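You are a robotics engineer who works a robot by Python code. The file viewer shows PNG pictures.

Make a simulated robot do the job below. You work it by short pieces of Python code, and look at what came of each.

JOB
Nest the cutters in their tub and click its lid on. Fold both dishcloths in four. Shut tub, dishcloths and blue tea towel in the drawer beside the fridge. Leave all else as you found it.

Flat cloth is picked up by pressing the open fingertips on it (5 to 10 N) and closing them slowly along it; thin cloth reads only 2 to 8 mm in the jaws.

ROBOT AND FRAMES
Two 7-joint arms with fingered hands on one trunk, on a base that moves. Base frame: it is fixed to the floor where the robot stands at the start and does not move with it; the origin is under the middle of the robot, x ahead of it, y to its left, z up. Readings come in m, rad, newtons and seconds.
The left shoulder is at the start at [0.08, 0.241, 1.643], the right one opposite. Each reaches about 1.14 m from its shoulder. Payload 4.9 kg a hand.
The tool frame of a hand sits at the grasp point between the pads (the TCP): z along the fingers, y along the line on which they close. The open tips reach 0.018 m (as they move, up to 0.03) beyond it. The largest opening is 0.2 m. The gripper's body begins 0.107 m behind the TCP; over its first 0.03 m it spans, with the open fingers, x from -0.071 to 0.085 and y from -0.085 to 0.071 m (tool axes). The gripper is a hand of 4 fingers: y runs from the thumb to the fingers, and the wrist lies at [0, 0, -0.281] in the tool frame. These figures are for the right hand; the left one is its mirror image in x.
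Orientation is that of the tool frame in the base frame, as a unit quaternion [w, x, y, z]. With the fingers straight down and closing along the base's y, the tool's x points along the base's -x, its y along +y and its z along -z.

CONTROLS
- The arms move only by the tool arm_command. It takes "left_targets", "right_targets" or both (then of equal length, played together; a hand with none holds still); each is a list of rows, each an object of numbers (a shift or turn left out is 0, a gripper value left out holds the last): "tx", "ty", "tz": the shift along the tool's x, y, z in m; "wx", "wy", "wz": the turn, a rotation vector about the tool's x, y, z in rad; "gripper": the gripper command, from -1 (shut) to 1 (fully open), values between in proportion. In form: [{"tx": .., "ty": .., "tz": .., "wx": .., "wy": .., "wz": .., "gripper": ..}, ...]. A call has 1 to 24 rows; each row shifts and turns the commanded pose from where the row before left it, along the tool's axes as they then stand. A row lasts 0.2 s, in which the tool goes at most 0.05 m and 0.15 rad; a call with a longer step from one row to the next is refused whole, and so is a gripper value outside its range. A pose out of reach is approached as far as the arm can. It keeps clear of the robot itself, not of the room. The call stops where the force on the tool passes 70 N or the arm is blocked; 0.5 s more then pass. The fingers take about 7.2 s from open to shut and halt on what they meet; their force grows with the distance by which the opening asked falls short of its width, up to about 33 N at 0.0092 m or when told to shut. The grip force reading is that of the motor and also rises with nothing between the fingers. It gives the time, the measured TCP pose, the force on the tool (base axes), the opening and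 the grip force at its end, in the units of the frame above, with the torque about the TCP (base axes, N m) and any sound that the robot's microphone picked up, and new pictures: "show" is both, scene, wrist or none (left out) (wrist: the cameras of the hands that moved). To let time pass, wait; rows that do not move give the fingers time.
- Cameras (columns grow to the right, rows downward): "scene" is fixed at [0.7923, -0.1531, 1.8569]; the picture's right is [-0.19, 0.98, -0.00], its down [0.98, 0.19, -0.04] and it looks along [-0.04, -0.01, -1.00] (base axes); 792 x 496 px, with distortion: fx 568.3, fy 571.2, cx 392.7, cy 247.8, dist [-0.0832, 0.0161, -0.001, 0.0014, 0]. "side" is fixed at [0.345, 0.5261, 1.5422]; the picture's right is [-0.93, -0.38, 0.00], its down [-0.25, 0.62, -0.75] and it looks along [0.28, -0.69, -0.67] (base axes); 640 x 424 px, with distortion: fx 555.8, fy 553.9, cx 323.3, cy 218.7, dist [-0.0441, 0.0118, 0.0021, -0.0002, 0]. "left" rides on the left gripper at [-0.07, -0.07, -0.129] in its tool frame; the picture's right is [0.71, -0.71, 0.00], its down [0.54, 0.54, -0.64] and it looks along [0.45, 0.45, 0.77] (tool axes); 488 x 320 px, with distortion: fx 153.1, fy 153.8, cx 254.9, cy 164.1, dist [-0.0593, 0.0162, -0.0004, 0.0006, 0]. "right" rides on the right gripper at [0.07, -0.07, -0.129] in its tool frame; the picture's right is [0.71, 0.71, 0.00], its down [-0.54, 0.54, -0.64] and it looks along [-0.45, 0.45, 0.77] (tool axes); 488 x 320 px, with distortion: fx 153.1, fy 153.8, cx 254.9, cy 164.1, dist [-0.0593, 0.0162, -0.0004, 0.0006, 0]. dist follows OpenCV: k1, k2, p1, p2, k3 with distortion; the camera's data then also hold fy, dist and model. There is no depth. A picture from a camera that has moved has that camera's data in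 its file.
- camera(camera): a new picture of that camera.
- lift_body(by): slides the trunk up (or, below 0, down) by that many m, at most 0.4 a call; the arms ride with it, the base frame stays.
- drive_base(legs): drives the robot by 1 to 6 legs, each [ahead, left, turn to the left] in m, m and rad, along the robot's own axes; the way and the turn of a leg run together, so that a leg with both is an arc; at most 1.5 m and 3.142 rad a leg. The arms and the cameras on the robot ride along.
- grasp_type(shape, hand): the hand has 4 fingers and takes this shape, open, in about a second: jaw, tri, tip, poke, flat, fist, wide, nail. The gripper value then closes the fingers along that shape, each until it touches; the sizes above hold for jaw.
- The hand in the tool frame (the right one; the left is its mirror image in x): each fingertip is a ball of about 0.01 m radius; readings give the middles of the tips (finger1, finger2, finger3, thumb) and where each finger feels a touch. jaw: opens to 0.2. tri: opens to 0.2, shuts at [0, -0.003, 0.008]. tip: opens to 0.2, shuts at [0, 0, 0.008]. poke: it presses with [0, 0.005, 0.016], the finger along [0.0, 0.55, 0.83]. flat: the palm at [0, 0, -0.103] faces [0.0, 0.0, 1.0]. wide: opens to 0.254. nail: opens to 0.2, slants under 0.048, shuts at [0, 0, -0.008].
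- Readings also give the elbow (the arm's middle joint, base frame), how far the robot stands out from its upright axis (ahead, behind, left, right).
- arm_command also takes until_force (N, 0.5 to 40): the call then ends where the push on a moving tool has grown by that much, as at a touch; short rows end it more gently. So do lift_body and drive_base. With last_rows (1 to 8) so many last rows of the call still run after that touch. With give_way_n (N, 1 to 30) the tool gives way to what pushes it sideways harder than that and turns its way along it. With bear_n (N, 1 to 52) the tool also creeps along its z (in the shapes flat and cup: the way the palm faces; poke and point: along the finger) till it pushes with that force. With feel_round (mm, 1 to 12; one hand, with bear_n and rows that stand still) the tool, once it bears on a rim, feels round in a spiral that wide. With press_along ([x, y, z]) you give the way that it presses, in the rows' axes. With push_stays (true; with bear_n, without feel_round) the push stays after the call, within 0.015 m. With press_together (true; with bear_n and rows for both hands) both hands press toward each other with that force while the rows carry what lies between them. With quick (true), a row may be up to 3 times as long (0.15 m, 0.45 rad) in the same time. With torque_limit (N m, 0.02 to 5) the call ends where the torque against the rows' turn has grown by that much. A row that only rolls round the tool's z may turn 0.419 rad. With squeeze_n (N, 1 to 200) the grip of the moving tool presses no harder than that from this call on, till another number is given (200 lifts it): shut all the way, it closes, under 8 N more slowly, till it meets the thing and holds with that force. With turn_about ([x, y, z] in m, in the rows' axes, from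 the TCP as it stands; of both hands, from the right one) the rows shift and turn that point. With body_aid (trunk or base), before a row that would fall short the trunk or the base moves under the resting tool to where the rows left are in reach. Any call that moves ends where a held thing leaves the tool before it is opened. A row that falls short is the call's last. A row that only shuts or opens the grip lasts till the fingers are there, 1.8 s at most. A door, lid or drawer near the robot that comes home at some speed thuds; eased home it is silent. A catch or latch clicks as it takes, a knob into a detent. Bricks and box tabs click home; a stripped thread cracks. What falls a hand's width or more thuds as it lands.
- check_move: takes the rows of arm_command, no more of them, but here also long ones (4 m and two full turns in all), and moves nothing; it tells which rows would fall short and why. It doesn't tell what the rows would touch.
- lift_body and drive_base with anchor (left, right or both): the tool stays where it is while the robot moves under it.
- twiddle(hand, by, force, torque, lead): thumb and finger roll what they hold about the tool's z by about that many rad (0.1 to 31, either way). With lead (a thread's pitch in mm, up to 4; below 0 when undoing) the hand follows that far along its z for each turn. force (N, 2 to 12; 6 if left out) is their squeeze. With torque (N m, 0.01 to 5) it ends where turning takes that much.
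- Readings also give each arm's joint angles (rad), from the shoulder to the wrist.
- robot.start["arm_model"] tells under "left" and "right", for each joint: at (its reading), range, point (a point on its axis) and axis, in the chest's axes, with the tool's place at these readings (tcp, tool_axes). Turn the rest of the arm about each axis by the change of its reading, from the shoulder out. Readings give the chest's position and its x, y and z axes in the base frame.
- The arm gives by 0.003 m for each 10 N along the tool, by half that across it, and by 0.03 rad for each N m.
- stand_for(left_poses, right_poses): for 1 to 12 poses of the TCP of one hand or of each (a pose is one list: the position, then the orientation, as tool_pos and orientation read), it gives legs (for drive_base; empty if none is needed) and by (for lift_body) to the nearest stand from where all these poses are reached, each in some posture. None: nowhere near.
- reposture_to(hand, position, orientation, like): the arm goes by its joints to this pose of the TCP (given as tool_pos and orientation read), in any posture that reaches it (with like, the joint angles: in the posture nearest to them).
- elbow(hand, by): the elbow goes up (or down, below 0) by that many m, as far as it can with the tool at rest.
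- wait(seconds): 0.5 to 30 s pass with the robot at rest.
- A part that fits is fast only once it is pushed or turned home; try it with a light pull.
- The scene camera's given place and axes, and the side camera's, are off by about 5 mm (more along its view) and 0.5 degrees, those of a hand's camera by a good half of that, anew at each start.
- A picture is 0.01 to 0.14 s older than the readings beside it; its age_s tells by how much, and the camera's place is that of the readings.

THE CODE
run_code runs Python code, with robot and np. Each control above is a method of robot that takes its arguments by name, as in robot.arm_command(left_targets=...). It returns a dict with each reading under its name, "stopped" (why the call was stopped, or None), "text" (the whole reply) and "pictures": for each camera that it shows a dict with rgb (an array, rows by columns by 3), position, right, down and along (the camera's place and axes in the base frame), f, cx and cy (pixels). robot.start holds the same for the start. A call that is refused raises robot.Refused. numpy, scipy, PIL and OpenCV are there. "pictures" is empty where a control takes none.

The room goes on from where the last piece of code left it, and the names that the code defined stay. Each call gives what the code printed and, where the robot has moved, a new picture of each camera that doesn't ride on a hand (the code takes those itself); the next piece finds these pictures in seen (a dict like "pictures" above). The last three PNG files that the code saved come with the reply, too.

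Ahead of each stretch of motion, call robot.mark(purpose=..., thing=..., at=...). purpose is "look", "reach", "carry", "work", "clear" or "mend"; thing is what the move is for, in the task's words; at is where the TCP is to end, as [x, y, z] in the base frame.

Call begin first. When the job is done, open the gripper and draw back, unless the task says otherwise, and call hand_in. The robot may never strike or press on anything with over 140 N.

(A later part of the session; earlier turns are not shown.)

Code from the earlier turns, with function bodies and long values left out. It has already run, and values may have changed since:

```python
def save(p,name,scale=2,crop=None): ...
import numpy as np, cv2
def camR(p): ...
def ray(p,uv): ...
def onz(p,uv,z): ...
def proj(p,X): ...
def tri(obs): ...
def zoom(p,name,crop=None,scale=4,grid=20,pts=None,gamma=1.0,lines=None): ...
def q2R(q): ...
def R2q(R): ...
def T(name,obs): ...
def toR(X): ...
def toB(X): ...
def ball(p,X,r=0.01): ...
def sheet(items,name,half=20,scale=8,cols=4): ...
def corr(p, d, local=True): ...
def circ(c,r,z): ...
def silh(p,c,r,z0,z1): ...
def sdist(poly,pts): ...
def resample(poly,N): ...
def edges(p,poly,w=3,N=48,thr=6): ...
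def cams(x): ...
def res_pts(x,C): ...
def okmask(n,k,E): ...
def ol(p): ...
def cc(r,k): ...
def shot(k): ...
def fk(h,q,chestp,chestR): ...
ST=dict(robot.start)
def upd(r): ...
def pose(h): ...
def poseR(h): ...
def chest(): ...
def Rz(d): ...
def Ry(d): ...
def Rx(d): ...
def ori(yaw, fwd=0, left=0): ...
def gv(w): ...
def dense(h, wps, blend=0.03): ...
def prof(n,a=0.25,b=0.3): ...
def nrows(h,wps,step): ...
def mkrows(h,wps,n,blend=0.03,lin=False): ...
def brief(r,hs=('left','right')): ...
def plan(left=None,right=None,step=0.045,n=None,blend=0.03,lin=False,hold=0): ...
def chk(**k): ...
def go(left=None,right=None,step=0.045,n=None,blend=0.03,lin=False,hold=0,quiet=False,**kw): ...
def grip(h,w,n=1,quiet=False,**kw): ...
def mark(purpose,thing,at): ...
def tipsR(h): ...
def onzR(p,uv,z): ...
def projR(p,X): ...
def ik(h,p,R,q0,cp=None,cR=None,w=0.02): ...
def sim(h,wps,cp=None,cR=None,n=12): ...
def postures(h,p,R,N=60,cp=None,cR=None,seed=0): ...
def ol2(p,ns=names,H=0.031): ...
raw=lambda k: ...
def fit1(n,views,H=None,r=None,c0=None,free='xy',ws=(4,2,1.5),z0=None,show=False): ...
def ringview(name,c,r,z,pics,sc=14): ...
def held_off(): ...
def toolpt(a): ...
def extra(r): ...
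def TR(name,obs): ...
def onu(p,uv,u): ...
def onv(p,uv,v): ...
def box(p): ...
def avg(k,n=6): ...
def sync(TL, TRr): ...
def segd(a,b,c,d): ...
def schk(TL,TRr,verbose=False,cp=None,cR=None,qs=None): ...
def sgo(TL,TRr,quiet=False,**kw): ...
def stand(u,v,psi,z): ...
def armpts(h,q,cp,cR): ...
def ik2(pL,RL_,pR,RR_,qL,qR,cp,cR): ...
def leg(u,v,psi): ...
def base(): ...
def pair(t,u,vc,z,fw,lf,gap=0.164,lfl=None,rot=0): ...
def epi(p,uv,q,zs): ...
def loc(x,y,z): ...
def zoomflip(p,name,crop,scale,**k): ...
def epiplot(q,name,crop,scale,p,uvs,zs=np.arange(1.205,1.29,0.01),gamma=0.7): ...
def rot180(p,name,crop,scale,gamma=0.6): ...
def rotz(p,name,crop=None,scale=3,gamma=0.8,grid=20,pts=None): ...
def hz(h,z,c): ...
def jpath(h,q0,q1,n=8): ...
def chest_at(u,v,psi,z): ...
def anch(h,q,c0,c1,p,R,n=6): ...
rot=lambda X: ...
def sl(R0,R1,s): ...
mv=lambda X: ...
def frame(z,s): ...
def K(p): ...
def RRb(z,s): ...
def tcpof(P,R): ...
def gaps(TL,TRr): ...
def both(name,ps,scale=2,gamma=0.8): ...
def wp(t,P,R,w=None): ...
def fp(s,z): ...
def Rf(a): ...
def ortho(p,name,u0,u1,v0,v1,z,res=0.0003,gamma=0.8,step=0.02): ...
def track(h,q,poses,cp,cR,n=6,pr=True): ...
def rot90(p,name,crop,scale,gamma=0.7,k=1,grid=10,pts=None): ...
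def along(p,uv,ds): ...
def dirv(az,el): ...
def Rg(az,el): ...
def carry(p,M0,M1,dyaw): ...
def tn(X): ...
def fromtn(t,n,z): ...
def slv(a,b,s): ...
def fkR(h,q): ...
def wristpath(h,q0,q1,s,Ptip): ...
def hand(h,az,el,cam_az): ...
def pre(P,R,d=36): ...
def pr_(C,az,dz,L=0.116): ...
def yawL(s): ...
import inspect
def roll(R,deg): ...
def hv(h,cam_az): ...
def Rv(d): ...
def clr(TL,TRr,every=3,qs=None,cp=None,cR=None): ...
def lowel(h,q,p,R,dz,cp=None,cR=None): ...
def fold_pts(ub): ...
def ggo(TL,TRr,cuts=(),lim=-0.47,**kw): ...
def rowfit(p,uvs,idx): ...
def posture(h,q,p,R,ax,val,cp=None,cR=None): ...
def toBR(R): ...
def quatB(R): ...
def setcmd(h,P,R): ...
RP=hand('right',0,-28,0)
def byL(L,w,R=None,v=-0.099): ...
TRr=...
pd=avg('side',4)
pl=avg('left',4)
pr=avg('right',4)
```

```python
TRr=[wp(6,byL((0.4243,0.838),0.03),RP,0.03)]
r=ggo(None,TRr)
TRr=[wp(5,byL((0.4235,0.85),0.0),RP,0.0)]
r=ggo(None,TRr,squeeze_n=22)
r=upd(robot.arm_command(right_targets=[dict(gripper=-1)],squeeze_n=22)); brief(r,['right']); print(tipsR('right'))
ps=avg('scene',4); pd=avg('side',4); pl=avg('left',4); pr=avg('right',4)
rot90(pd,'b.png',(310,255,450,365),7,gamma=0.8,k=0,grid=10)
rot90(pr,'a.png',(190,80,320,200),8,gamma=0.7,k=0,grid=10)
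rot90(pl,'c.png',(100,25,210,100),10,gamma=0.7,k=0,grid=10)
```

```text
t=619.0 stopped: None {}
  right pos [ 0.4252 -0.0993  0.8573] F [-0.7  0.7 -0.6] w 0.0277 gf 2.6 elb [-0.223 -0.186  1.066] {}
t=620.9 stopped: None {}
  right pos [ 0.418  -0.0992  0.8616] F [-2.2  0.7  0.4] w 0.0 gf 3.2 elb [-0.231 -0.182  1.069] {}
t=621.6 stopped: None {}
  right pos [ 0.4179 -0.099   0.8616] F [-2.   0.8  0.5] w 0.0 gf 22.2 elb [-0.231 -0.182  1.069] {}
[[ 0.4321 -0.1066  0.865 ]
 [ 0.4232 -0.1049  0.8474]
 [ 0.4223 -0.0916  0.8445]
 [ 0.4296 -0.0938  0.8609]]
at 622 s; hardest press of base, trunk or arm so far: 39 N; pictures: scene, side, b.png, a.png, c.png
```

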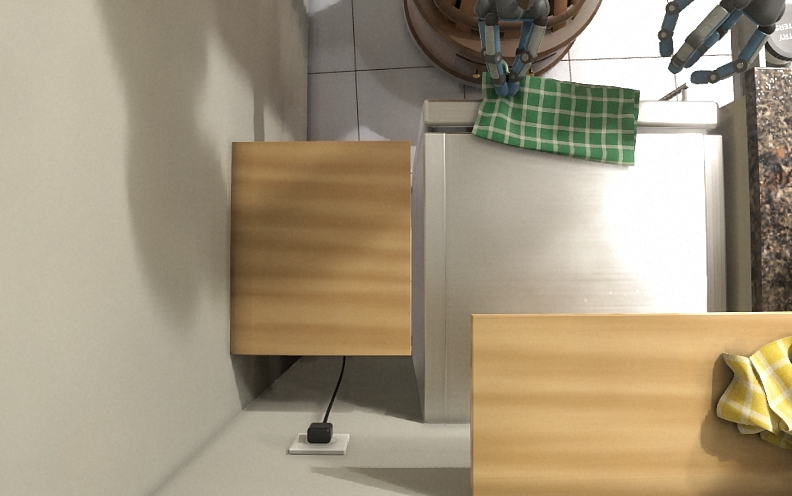

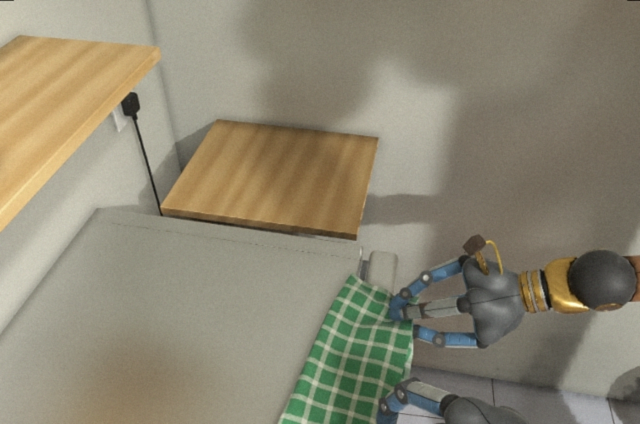

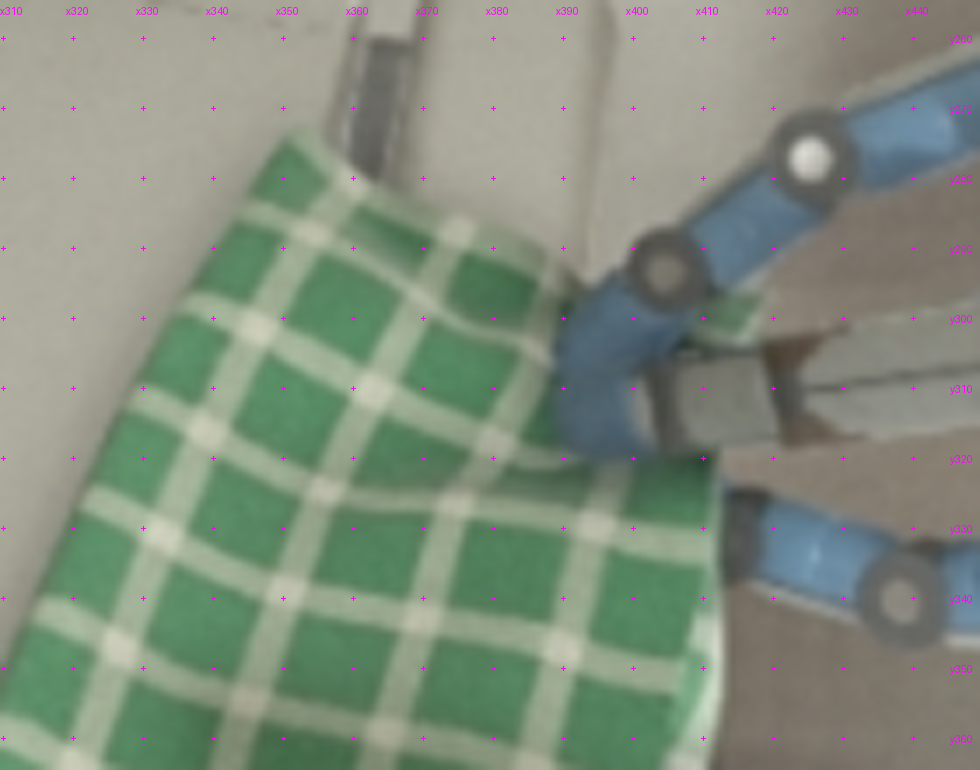

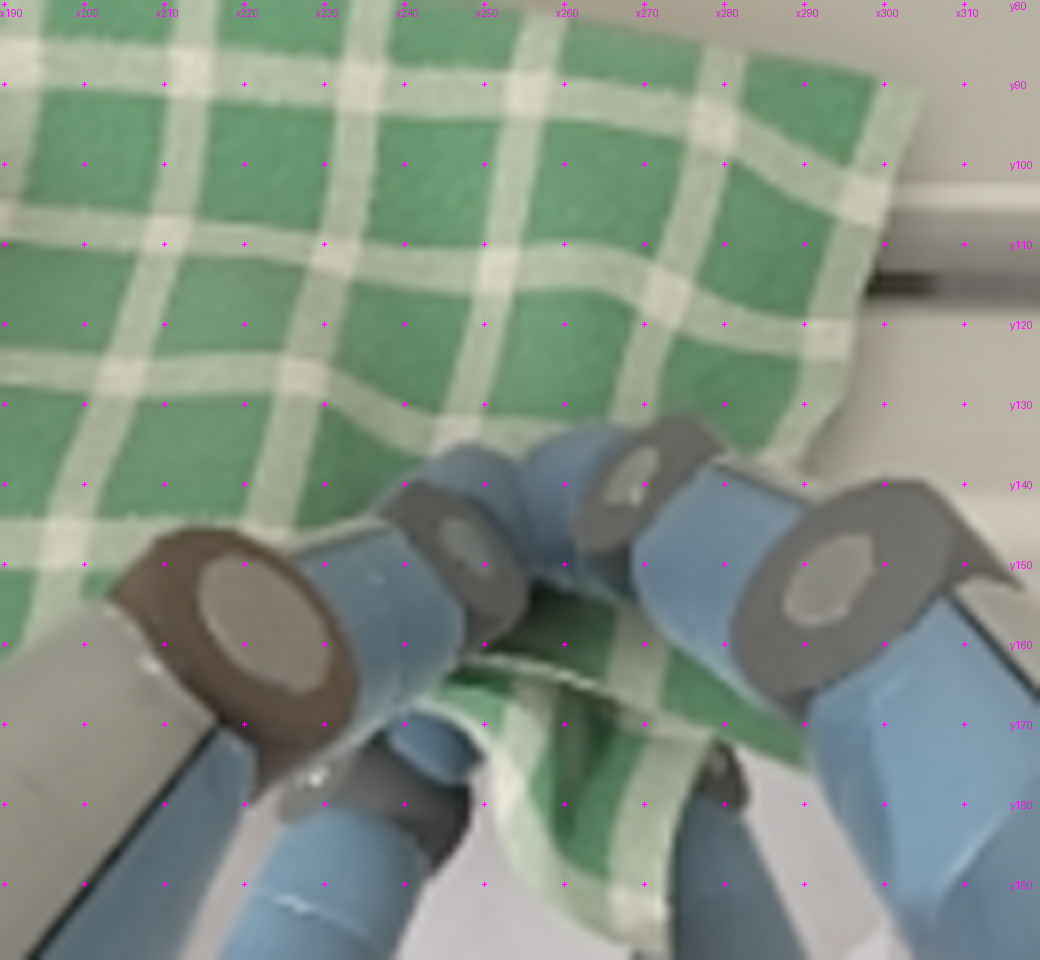

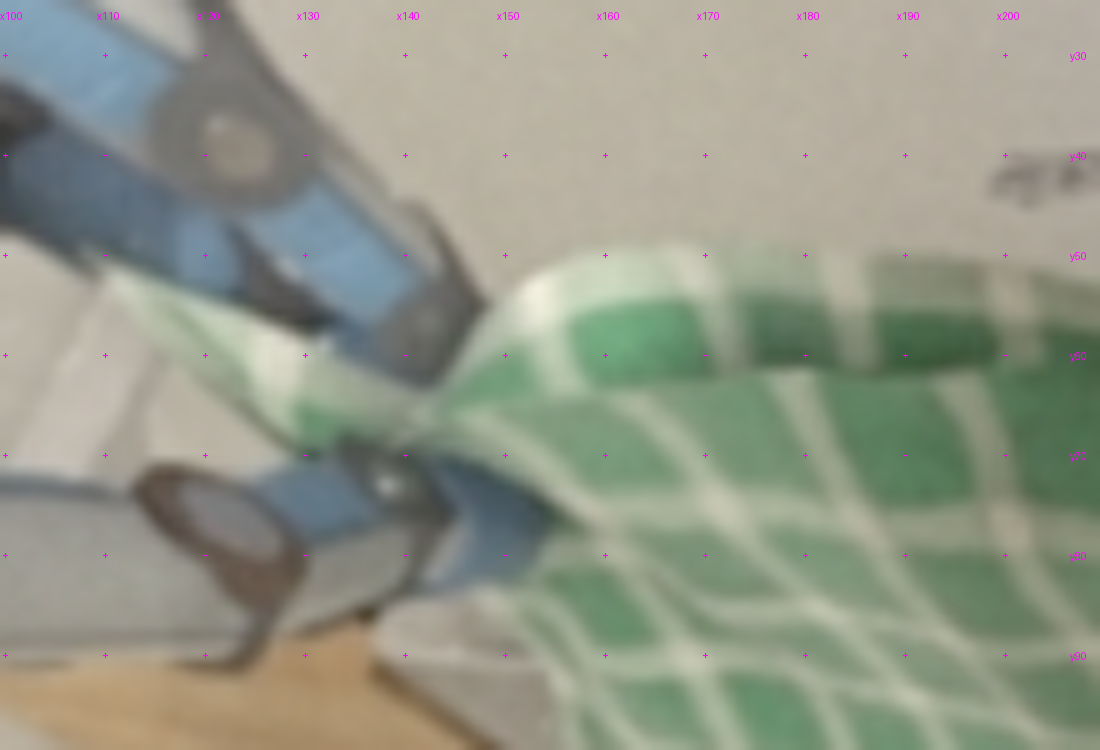

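```python
rot90(ps,'c.png',(465,70,565,170),10,gamma=0.8,k=0,grid=10)
rot90(pd,'b.png',(315,262,405,352),11,gamma=0.8,k=0,grid=10)
```

```text
at 622 s; hardest press of base, trunk or arm so far: 39 N; pictures: c.png, b.png
```

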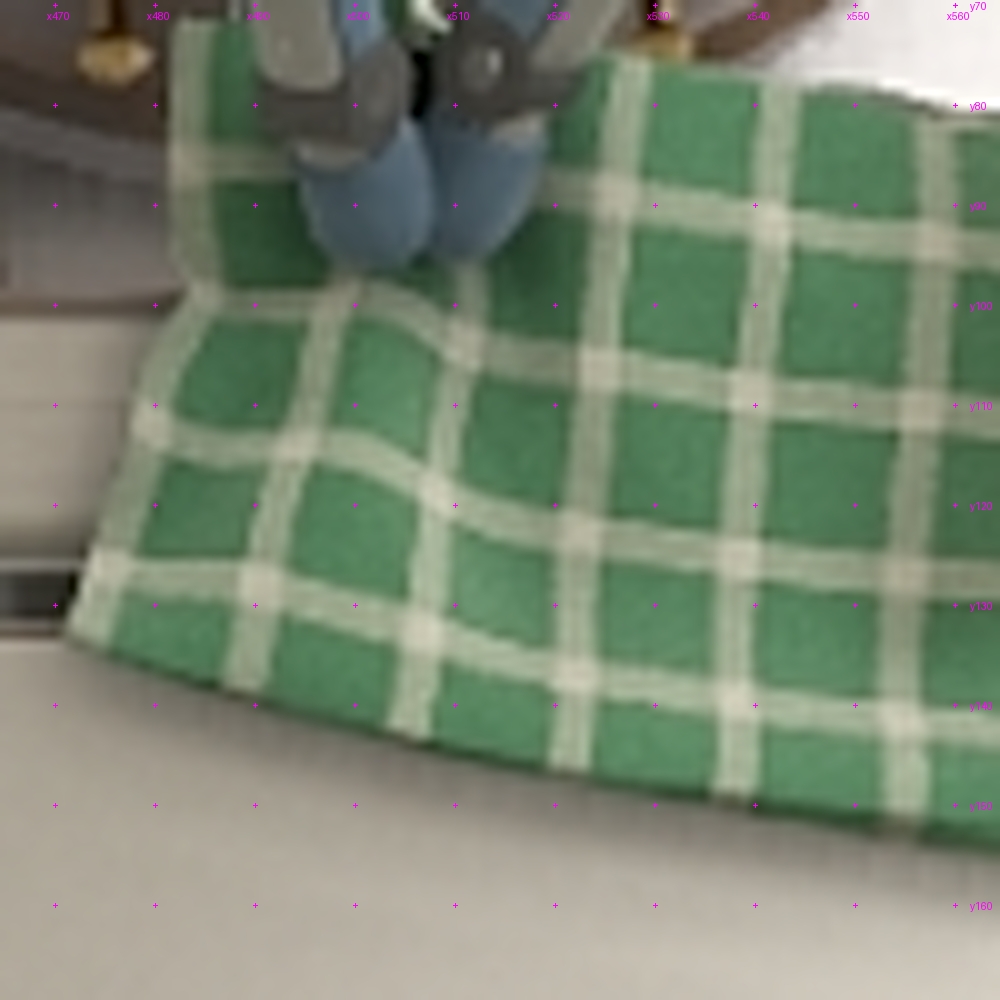

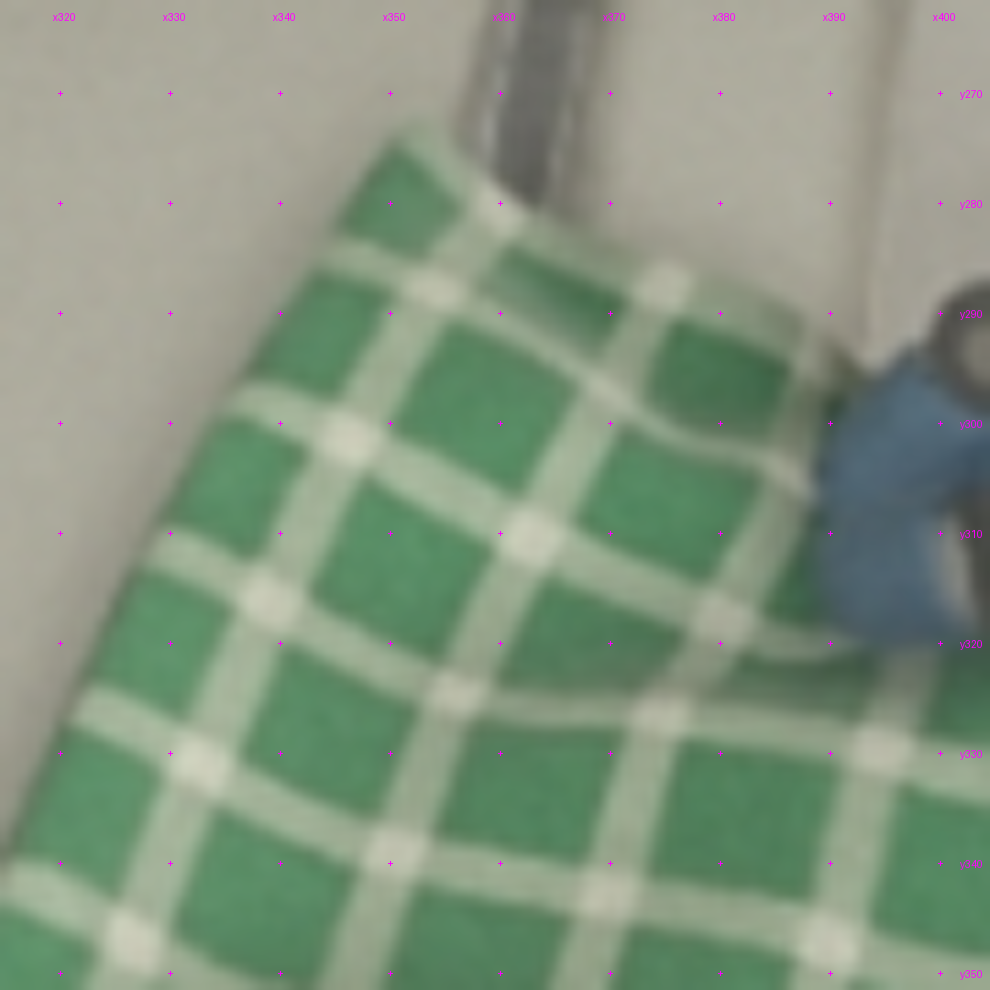

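```python
for nm,a,b in [('k6c0',(475.5,126),(360,281)),('k6c1',(490.5,128),(354,288)),('k6c2',(506.5,133),(346,301.5)),('k6c3',(522,137),(339,316)),('k7c1',(494,114),(369.5,297)),('k7c2',(508,119),(363,310.5)),('k7c3',(522.5,122.5),(356,324.5)),('o c1',(489,138.5),(343.5,284.5)),('o c2',(505,143),(336,297.5)),('o c3',(521.5,146.5),(329,311))]:
    TR(nm,[(ps,a),(pd,b)])
def hmodel(h,w=0.0):
    S=[]; o=w/2
    for e in (np.array([1,0,0.]),np.array([-1,0,0.]),np.array([0,1,0.]),np.array([0,-1,0.])):
        for rad,z,rr in ((0.01+o,0.011,0.011),(0.027+o,-0.008,0.012),(0.039+o*.8,-0.024,0.012),(0.05+o*.6,-0.04,0.014),(0.053+o*.4,-0.063,0.013),(0.056+o*.2,-0.087,0.013),(0.058,-0.11,0.018),(0.05,-0.128,0.028)):
            S.append([*(e*rad+[0,0,z]),rr])
    S+= [[0,0,-0.14,0.055],[0,0,-0.19,0.04],[0,0,-0.235,0.045],[0,0,-0.281,0.055]]
    sx=1 if h=='right' else -1
    S+= [[0.07*sx,-0.07,-0.129,0.024],[0.055*sx,-0.055,-0.15,0.014],[0.04*sx,-0.04,-0.17,0.014]]
    return np.array(S)
def hsph(h,p,R,w=0.0):
    S=hmodel(h,w); return p+S[:,:3]@R.T,S[:,3]
def hgap(a,b,wl=0,wr=0):
    P,r1=hsph('left',*a,wl); Q,r2=hsph('right',*b,wr)
    return float((np.linalg.norm(P[:,None]-Q[None],axis=2)-r1[:,None]-r2[None]).min())
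def hgaps(TL,TRr,wl=0,wr=0):
    o=sync(TL,TRr); N=len(next(iter(o.values()))[0])
    L=o['left'][1] if 'left' in o else [poseR('left')]*N; Rr=o['right'][1] if 'right' in o else [poseR('right')]*N
    return [round(hgap(a,b,wl,wr),3) for a,b in zip(L,Rr)]
for cam in (162,140,72):
    print(cam,hgap((np.array([0.512,-0.112,0.8725]),hv('left',cam)),poseR('right'),0.046))
```

```text
k6c0 [ 0.4953 -0.1546  0.8561] [array([-0. , -0.1]), array([-0.1,  0. ])]
k6c1 [ 0.5015 -0.1295  0.866 ] [array([0., 0.]), array([ 0., -0.])]
k6c2 [ 0.5098 -0.1011  0.8644] [array([-0. , -0.1]), array([-0.1,  0. ])]
k6c3 [ 0.516  -0.0731  0.8617] [array([-0.1, -0.2]), array([-0.3,  0.1])]
k7c1 [ 0.475  -0.1218  0.8594] [array([0. , 0.1]), array([ 0.1, -0. ])]
k7c2 [ 0.4821 -0.0962  0.855 ] [array([-0.1, -0.3]), array([-0.3,  0.1])]
k7c3 [ 0.4882 -0.0695  0.8526] [array([0. , 0.1]), array([ 0.1, -0. ])]
o c1 [ 0.5196 -0.1327  0.8664] [array([-0.1, -0.4]), array([-0.4,  0.1])]
o c2 [ 0.527  -0.1045  0.8656] [array([-0.2, -0.6]), array([-0.6,  0.1])]
o c3 [ 0.533  -0.0756  0.8662] [array([-0.2, -0.8]), array([-0.9,  0.2])]
162 0.022737562922822765
140 0.013965653527628338
72 0.023913389069393106
at 622 s; hardest press of base, trunk or arm so far: 39 N; pictures: none, as the robot has not moved
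```

```python
RLc=Rv(-4)@hv('left',165)
Pc=np.array([0.514,-0.117,0.8735])
TL=[(8,(0.50,0.04,0.975),sl(poseR('left')[1],RLc,0.55),0.05),(15,Pc+[0.004,0.005,0.045],RLc,0.05),(20,Pc,RLc,0.05)]
print(hgaps(TL,None,0.05)); q=clr(TL,None,5); schk(TL,None)
```

```text
[0.169, 0.161, 0.15, 0.137, 0.125, 0.113, 0.101, 0.09, 0.079, 0.067, 0.061, 0.062, 0.056, 0.05, 0.046, 0.041, 0.036, 0.032, 0.031, 0.03]
5  l [ 1.   0.9 -1.8  2.1  0.6 -1.2  0.1] e0.00 el [0.14 0.54 1.18] wr [0.36 0.19 1.22] cam 0.40 |
10  l [ 0.4  1.  -1.5  1.7  0.9 -1.5  0.2] e0.00 el [0.28 0.4  1.23] wr [0.47 0.03 1.24] cam 0.35 |
15  l [-0.   1.  -1.4  1.1  1.1 -1.5  0.1] e0.00 el [0.32 0.24 1.26] wr [ 0.54 -0.11  1.2 ] cam 0.37 |
20  l [-0.   1.  -1.4  1.   1.1 -1.4  0. ] e0.00 el [0.31 0.22 1.25] wr [ 0.53 -0.12  1.15] cam 0.39 |
left 20 max step 0.03 0.075
['every row is in reach']
at 622 s; hardest press of base, trunk or arm so far: 39 N; pictures: scene, side
```

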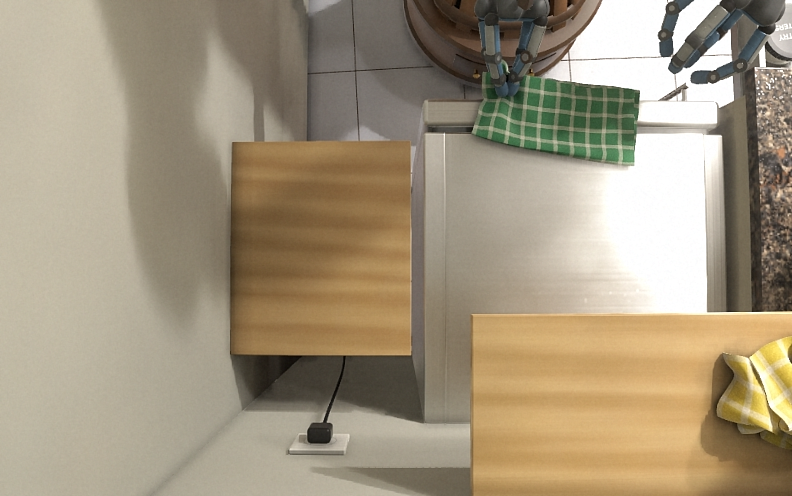

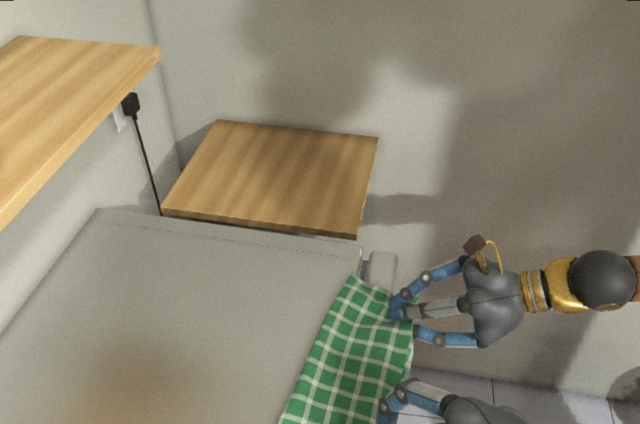

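```python
RLc=hv('left',165)
Pc=np.array([0.514,-0.117,0.873])
TL=[(8,(0.50,0.04,0.975),sl(poseR('left')[1],RLc,0.55),0.05),(15,Pc+[0.004,0.005,0.045],RLc,0.05),(21,Pc,RLc,0.05)]
print(min(hgaps(TL,None,0.05)))
mark('reach','green dishcloth',Pc)
r=ggo(TL,None); print(tipsR('left'))
pd=avg('side',3); pl=avg('left',3); pr=avg('right',3)
rot90(pd,'b.png',(300,240,440,350),7,gamma=0.8,k=0,grid=10)
rot90(pl,'a.png',(170,80,340,220),6,gamma=0.7,k=0,grid=10)
rot90(pr,'c.png',(180,50,340,170),6,gamma=0.7,k=0,grid=10)
```

```text
0.021
t=626.9 stopped: None {}
  left pos [ 0.5144 -0.1181  0.8732] F [-0.2 -1.3  0.2] w 0.0496 gf 0.1 elb [0.305 0.235 1.228] {}
[[ 0.4853 -0.1346  0.8643]
 [ 0.5309 -0.1485  0.8655]
 [ 0.5439 -0.1003  0.8652]
 [ 0.4972 -0.088   0.8651]]
at 627 s; hardest press of base, trunk or arm so far: 39 N; pictures: scene, side, b.png, a.png, c.png
```

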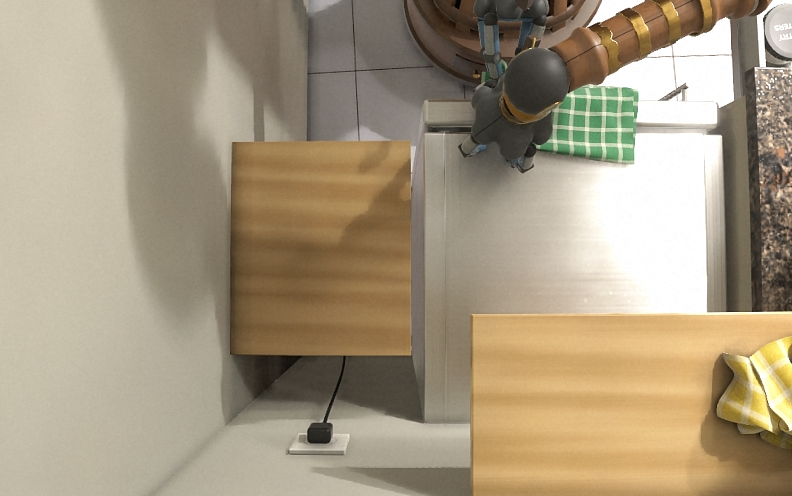

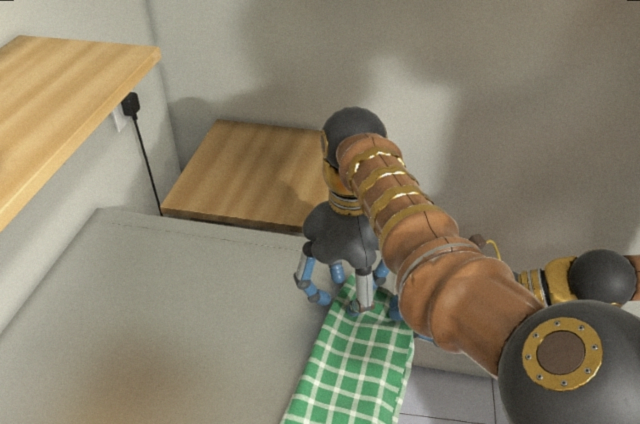

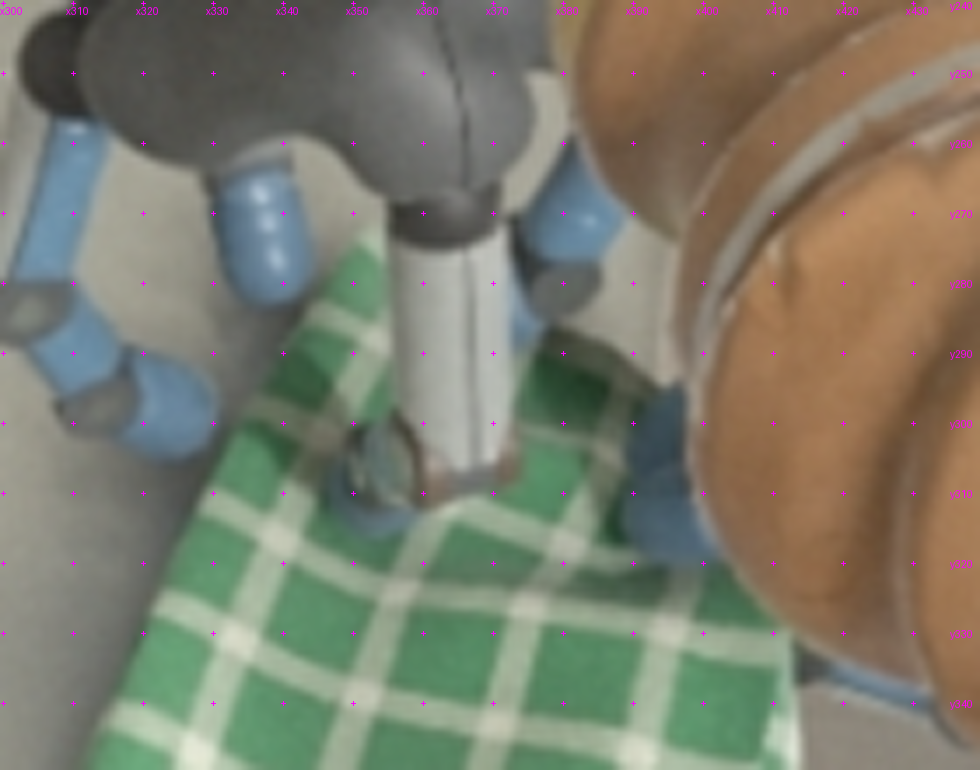

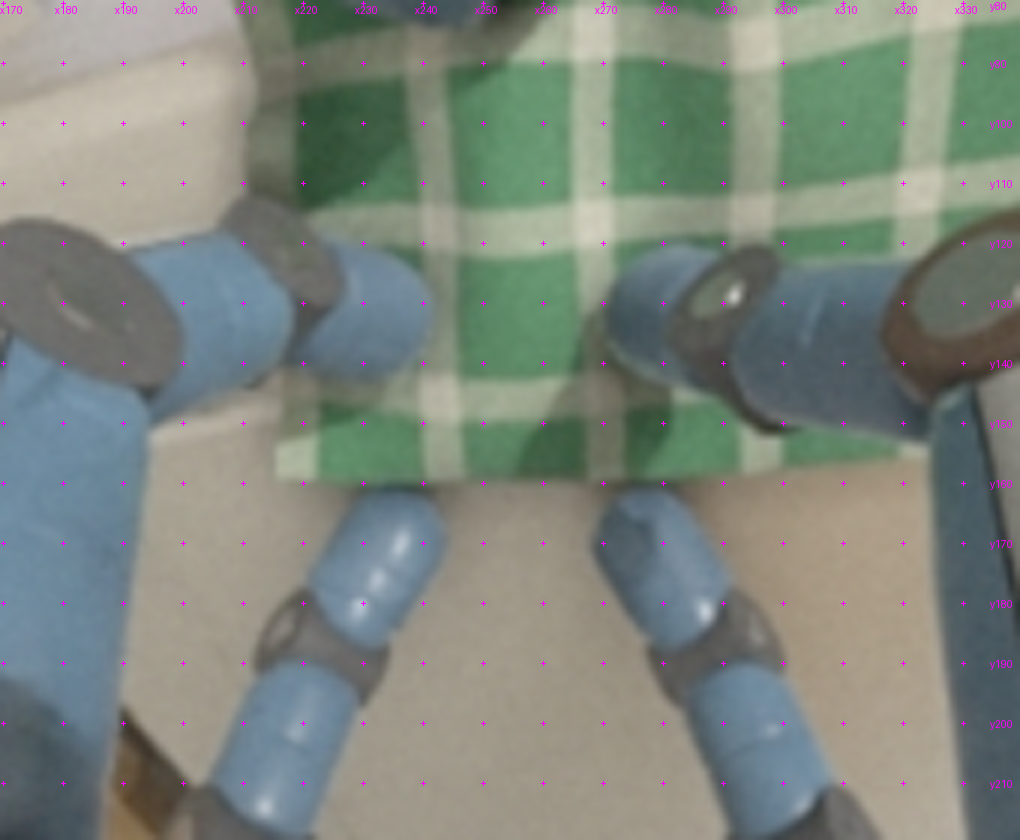

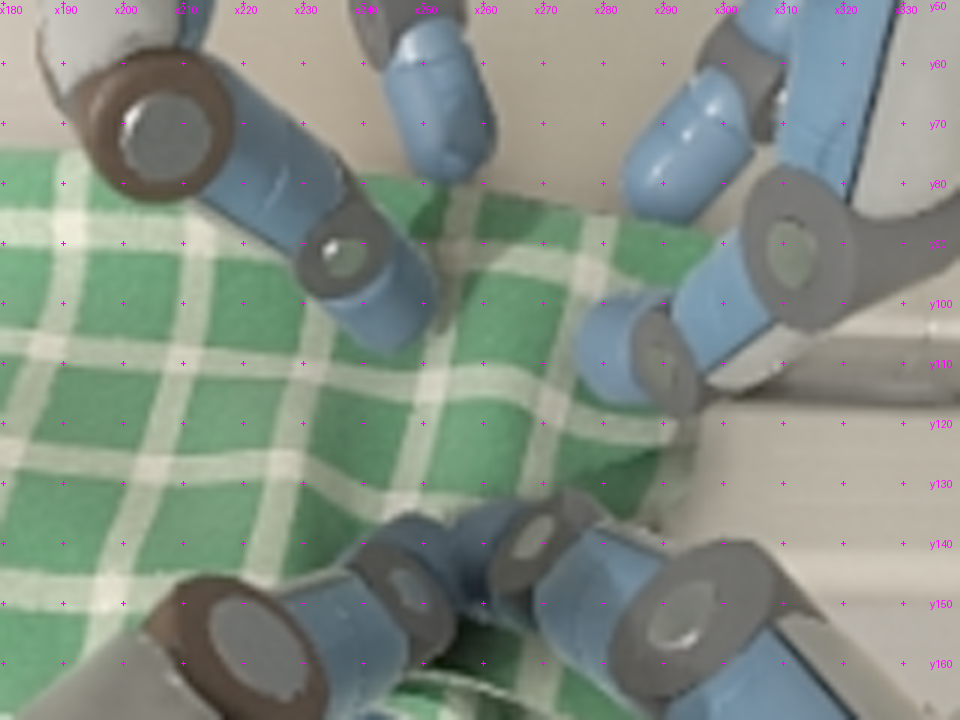

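```python
P2=Pc+0.008*dirv(165,0)
r=ggo([(9,P2,RLc,0.0)],None,squeeze_n=22)
r=upd(robot.arm_command(left_targets=[dict(gripper=-1)],squeeze_n=22)); brief(r,['left'])
CL=tipsR('left').mean(0); CR=tipsR('right').mean(0); print(CL,CR,np.linalg.norm(CL-CR))
mark('carry','green dishcloth',P2+[0,0.005,0.05])
TL=[wp(7,CL+[0,0.006,0.045],RLc)]; TRr=[wp(7,CR+[0.004,0.006,0.05],RP)]
print(hgaps(TL,TRr))
r=ggo(TL,TRr)
pd=avg('side',3); pl=avg('left',3); pr=avg('right',3)
rot90(pd,'b.png',(290,220,440,350),6.5,gamma=0.8,k=0,grid=10)
rot90(pl,'a.png',(170,40,380,200),5,gamma=0.7,k=0,grid=10)
rot90(pr,'c.png',(140,50,340,200),5,gamma=0.7,k=0,grid=10)
```

```text
t=631.0 stopped: None {}
  left pos [ 0.5066 -0.1142  0.8735] F [-1.4 -0.8  0.7] w 0.0 gf 21.9 elb [0.305 0.245 1.226] {}
t=631.4 stopped: None {}
  left pos [ 0.5064 -0.1142  0.8734] F [-0.2 -1.1  1. ] w 0.0 gf 21.9 elb [0.305 0.245 1.226] {}
[ 0.5078 -0.114   0.8637] [ 0.4263 -0.1003  0.8543] 0.08317170056333222
[0.015, 0.014, 0.014, 0.014, 0.013, 0.013, 0.013]
t=634.0 stopped: None {}
  left pos [ 0.5076 -0.1078  0.9195] F [ 1.7  0.9 -1.6] w 0.0 gf 21.9 elb [0.313 0.259 1.237] {}
  right pos [ 0.421  -0.093   0.9091] F [-0.5  1.1 -0.2] w 0.0 gf 22.2 elb [-0.234 -0.184  1.07 ] {}
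at 634 s; hardest press of base, trunk or arm so far: 39 N; pictures: scene, side, b.png, a.png, c.png
```

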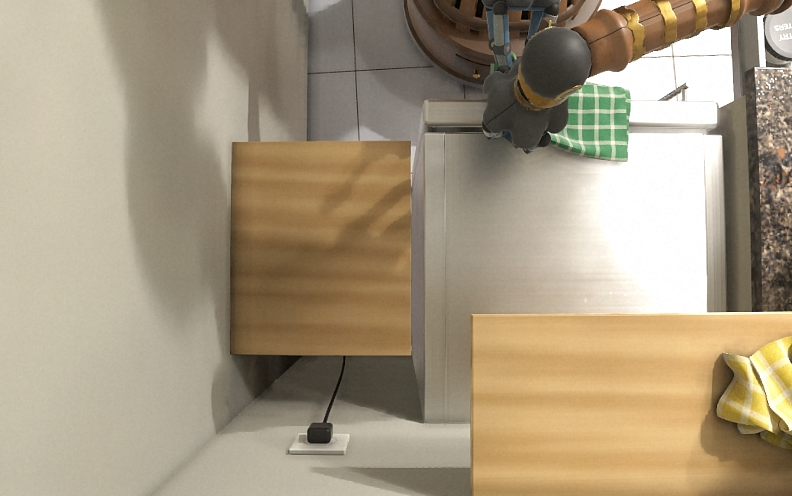

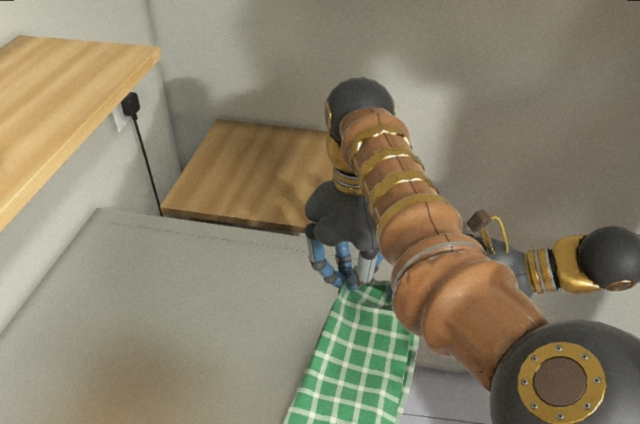

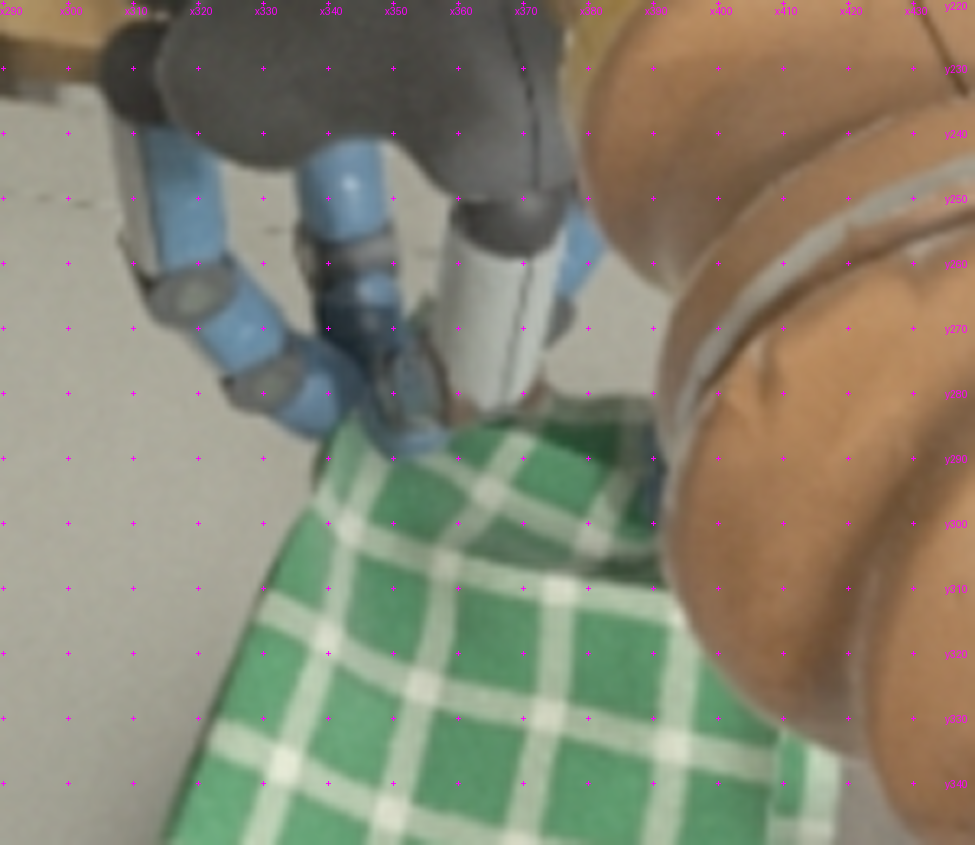

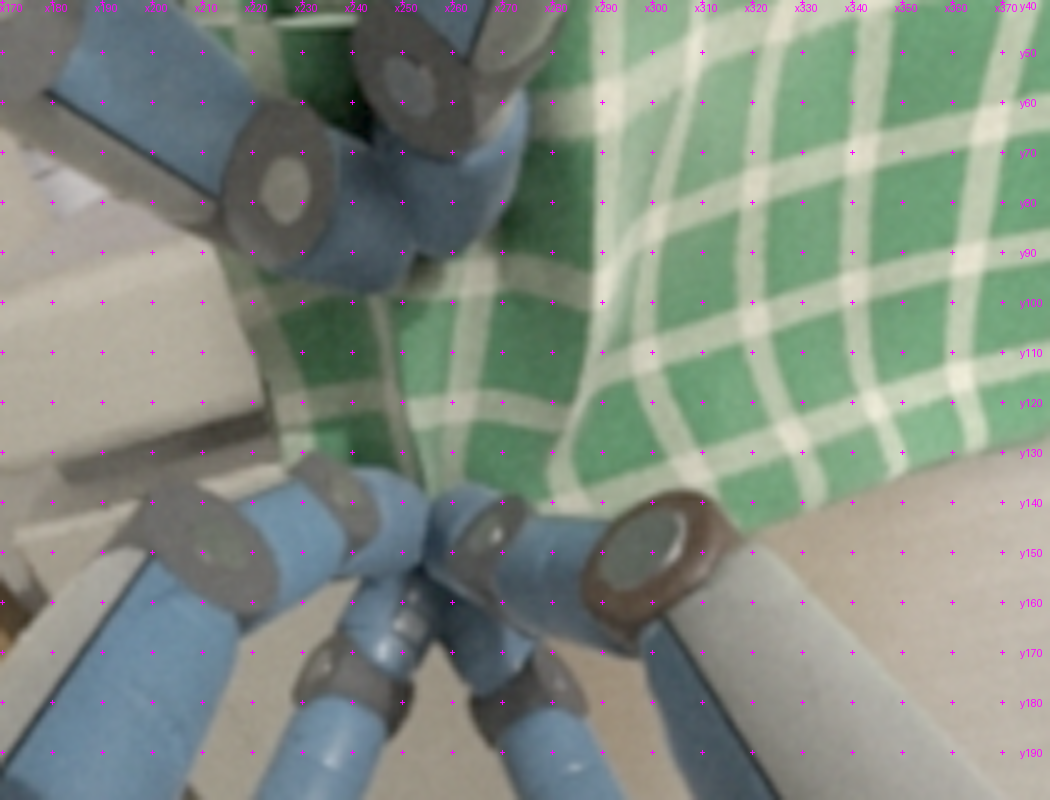

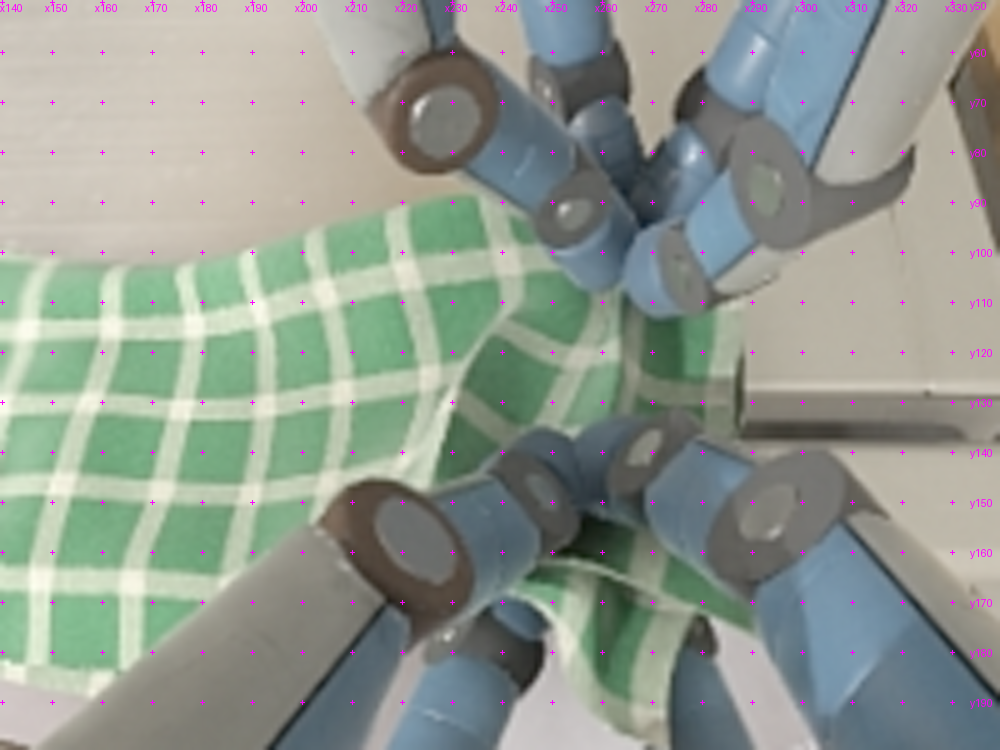

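```python
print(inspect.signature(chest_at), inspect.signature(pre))
print('stand foot',onzR(pr,(40,255),0.0) if False else '')
def pair(C,az,L=0.079,dz=0.0):
    d=dirv(az,0)*np.sqrt(L*L-dz*dz)+np.array([0,0,dz]); C=np.array(C,float); return C+d/2,C-d/2
BOX=dict(counter=((0.40,0.33,0.0),(1.0,1.6,0.905)),mixer=((0.52,0.42,0.9),(0.9,0.75,1.3)),fridge=((0.437,-0.245,0),(1.02,0.295,0.85)),shelf=((0.80,-0.212,1.187),(1.02,0.33,1.207)),
         wall=((-2,-1,0),(1.02,-0.594,2.5)),dside=((0.02,0.372,0.7),(0.4,0.389,0.845)),dside2=((0.02,0.782,0.7),(0.4,0.80,0.845)),dfront=((0.01,0.34,0.7),(0.045,0.83,0.875)),
         tub=((0.235,0.412,0.768),(0.345,0.522,0.82)),cam=((0.41,0.42,1.51),(0.47,0.48,1.57)),cab=((0.68,0.33,1.45),(1.02,1.5,2.2)))
def envgap(h,q,cp,cR,p,R,w=0.0,skip=()):
    J=toR(fk(h,q,cp,cR)[2]); P,rr=hsph(h,p,R,w)
    ex=[(J[3],0.076),(J[5],0.055)]+[(J[3]+(J[5]-J[3])*s,0.055) for s in (.25,.5,.75)]+[(J[1]+(J[3]-J[1])*s,0.06) for s in (.5,.75)]
    P=np.r_[P,[e[0] for e in ex]]; rr=np.r_[rr,[e[1] for e in ex]]; best=(9,'')
    for k,(a,b) in BOX.items():
        if k in skip: continue
        d=(np.linalg.norm(np.maximum(np.maximum(np.array(a)-P,P-np.array(b)),0),axis=1)-rr).min()
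        if d<best[0]: best=(round(float(d),3),k)
    return best,J[3]
def chain(seq,qs,cp,cR,n=6,skip=()):
    # seq: list of ((PL,RL),(PR,RR)) tips poses; returns final joints
    q=dict(qs); prev=None
    for cur in seq:
        steps=[cur] if prev is None else [tuple((a[0]+(b[0]-a[0])*s,sl(a[1],b[1],s)) for a,b in zip(prev,cur)) for s in np.linspace(0,1,n+1)[1:]]
        hg=9; eg={'left':(9,''),'right':(9,'')}; er={'left':0,'right':0}; E={}
        for st in steps:
            T=[(tcpof(P,R),R) for P,R in st]; hg=min(hg,hgap(*T))
            for h,t in zip(('left','right'),T):
                q[h],e,_=ik(h,*t,q[h],cp,cR); er[h]=max(er[h],e); g,E[h]=envgap(h,q[h],cp,cR,*t,skip=skip); eg[h]=min(eg[h],g)
        print(np.round((cur[0][0]+cur[1][0])/2,2),'hg %.3f'%hg,*['| %s %s e%.2f el%s %s'%(h[0],q[h].round(1),er[h],E[h].round(2),eg[h]) for h in ('left','right')]); prev=cur
    return q
qs={h:np.array(ST[h+'_joint angles']) for h in ('left','right')}
def cur2(): return tuple((poseR(h)[0]+0.011*poseR(h)[1][:,2],poseR(h)[1]) for h in ('left','right'))
def PP(C,az,RL,RR,L=0.079,dz=0): a,b=pair(C,az,L,dz); return ((a,RL),(b,RR))
seq=[cur2(),PP((0.485,-0.06,0.97),8,Rv(-5)@hv('left',175),hand('right',14,-28,45)),
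     PP((0.50,0.0,1.05),30,hand('left',-150,-82,165),hand('right',30,-32,105)),
     PP((0.49,0.07,1.125),55,hand('left',-125,-80,145),hand('right',55,-38,145))]
q1=chain(seq,qs,*chest())
```

```text
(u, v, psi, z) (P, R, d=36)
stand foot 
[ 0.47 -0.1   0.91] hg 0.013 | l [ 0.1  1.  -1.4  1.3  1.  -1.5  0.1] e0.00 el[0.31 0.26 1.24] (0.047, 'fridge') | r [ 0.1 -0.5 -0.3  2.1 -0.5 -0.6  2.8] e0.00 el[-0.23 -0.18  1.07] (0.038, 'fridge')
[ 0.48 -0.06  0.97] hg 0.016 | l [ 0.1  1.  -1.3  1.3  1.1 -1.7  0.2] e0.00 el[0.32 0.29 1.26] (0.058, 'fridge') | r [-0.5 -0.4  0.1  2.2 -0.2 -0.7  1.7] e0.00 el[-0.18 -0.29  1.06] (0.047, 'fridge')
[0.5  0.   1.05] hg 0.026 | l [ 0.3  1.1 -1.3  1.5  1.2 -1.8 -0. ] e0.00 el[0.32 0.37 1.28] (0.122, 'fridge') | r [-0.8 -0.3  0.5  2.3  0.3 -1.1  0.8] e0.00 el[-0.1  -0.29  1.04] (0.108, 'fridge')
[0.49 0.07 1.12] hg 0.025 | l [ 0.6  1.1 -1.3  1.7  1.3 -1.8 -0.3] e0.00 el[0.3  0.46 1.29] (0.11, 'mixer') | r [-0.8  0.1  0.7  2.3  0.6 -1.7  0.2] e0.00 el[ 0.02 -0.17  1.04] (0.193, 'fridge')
at 634 s; hardest press of base, trunk or arm so far: 39 N; pictures: none, as the robot has not moved
```

```python
B0=np.array([-0.139,0.023,0])
def turned(cur,d): return tuple((B0+Rz(d)@(P-B0),Rz(d)@R) for P,R in cur)
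def turnchk(cur,q,d0,d1):
    for d in np.linspace(0,d1-d0,6):
        cp,cR=chest_at(B0[0],B0[1],d0+d,1.481); c=turned(cur,d)
        print(round(d0+d),[ (envgap(h,q[h],cp,cR,tcpof(*c[i]),c[i][1])[0],envgap(h,q[h],cp,cR,tcpof(*c[i]),c[i][1])[1].round(2)) for i,h in enumerate(('left','right'))],((c[0][0]+c[1][0])/2).round(2))
turnchk(seq[-1],q1,0.9,36)
cp,cR=chest_at(B0[0],B0[1],36,1.481)
RLd=hand('left',-90,-74,180); RRd=hand('right',90,-47,180)
vc=0.65
seq2=[turned(seq[-1],35),PP((0.33,0.55,1.125),90,RLd,RRd),PP((0.33,vc,1.07),90,RLd,RRd),PP((0.31,vc,1.01),90,RLd,RRd),PP((0.145,vc,0.877),90,RLd,RRd),PP((0.235,vc,0.846),90,RLd,RRd),PP((0.29,vc,0.805),90,RLd,RRd)]
q2=chain(seq2,q1,cp,cR)
```

```text
1 [((0.115, 'mixer'), array([0.3 , 0.45, 1.29])), ((0.258, 'fridge'), array([ 0.01, -0.18,  1.04]))] [0.49 0.07 1.12]
8 [((0.107, 'mixer'), array([0.24, 0.5 , 1.29])), ((0.258, 'fridge'), array([ 0.04, -0.16,  1.04]))] [0.48 0.15 1.12]
15 [((0.083, 'mixer'), array([0.18, 0.55, 1.29])), ((0.231, 'mixer'), array([ 0.06, -0.13,  1.04]))] [0.46 0.22 1.12]
22 [((0.023, 'mixer'), array([0.11, 0.58, 1.29])), ((0.175, 'mixer'), array([ 0.08, -0.11,  1.04]))] [0.43 0.29 1.12]
29 [((0.04, 'cam'), array([0.04, 0.61, 1.29])), ((0.141, 'mixer'), array([ 0.09, -0.08,  1.04]))] [0.39 0.36 1.12]
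36 [((0.061, 'cam'), array([-0.03,  0.62,  1.29])), ((0.133, 'mixer'), array([ 0.1 , -0.05,  1.04]))] [0.35 0.42 1.12]
[0.35 0.42 1.12] hg 0.039 | l [ 0.6  1.1 -1.3  1.7  1.3 -1.8 -0.4] e0.00 el[-0.03  0.63  1.29] (0.064, 'cam') | r [-0.8  0.1  0.7  2.3  0.6 -1.7  0.2] e0.00 el[ 0.1  -0.05  1.04] (0.132, 'mixer')
[0.33 0.55 1.12] hg 0.039 | l [ 0.7  1.1 -1.2  1.5  1.4 -1.8 -0.7] e0.00 el[-0.07  0.65  1.31] (0.076, 'cam') | r [-0.8  0.4  0.5  2.   0.2 -1.7  0.2] e0.00 el[0.11 0.07 1.08] (0.123, 'mixer')
[0.33 0.65 1.07] hg 0.039 | l [ 0.7  1.2 -1.2  1.2  1.3 -1.8 -0.9] e0.00 el[-0.07  0.65  1.31] (0.127, 'mixer') | r [-0.9  0.5  0.5  1.7  0.2 -1.5  0.2] e0.00 el[0.1  0.11 1.1 ] (0.127, 'mixer')
[0.31 0.65 1.01] hg 0.039 | l [ 0.7  1.1 -1.3  1.2  1.3 -1.7 -1. ] e0.00 el[-0.09  0.64  1.28] (0.121, 'counter') | r [-0.9  0.4  0.5  1.6  0.2 -1.4  0.2] e0.00 el[0.09 0.09 1.09] (0.115, 'counter')
[0.14 0.65 0.88] hg 0.039 | l [ 1.1  0.9 -1.5  1.4  1.1 -1.6 -1.1] e0.00 el[-0.24  0.61  1.2 ] (0.063, 'dfront') | r [-1.1  0.2  0.4  1.6  0.1 -1.   0.5] e0.00 el[0.05 0.01 1.05] (0.052, 'dfront')
[0.24 0.65 0.85] hg 0.039 | l [ 0.8  0.9 -1.4  1.1  1.2 -1.5 -1.1] e0.00 el[-0.14  0.61  1.21] (0.046, 'dside2') | r [-1.   0.3  0.5  1.4  0.2 -1.   0.3] e0.00 el[0.07 0.03 1.06] (0.034, 'tub')
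[0.29 0.65 0.8 ] hg 0.039 | l [ 0.6  0.9 -1.3  0.8  1.2 -1.4 -1.2] e0.00 el[-0.06  0.59  1.22] (0.029, 'dside2') | r [-0.9  0.3  0.5  1.3  0.3 -0.9  0.1] e0.00 el[0.09 0.05 1.07] (0.004, 'tub')
at 634 s; hardest press of base, trunk or arm so far: 39 N; pictures: none, as the robot has not moved
```

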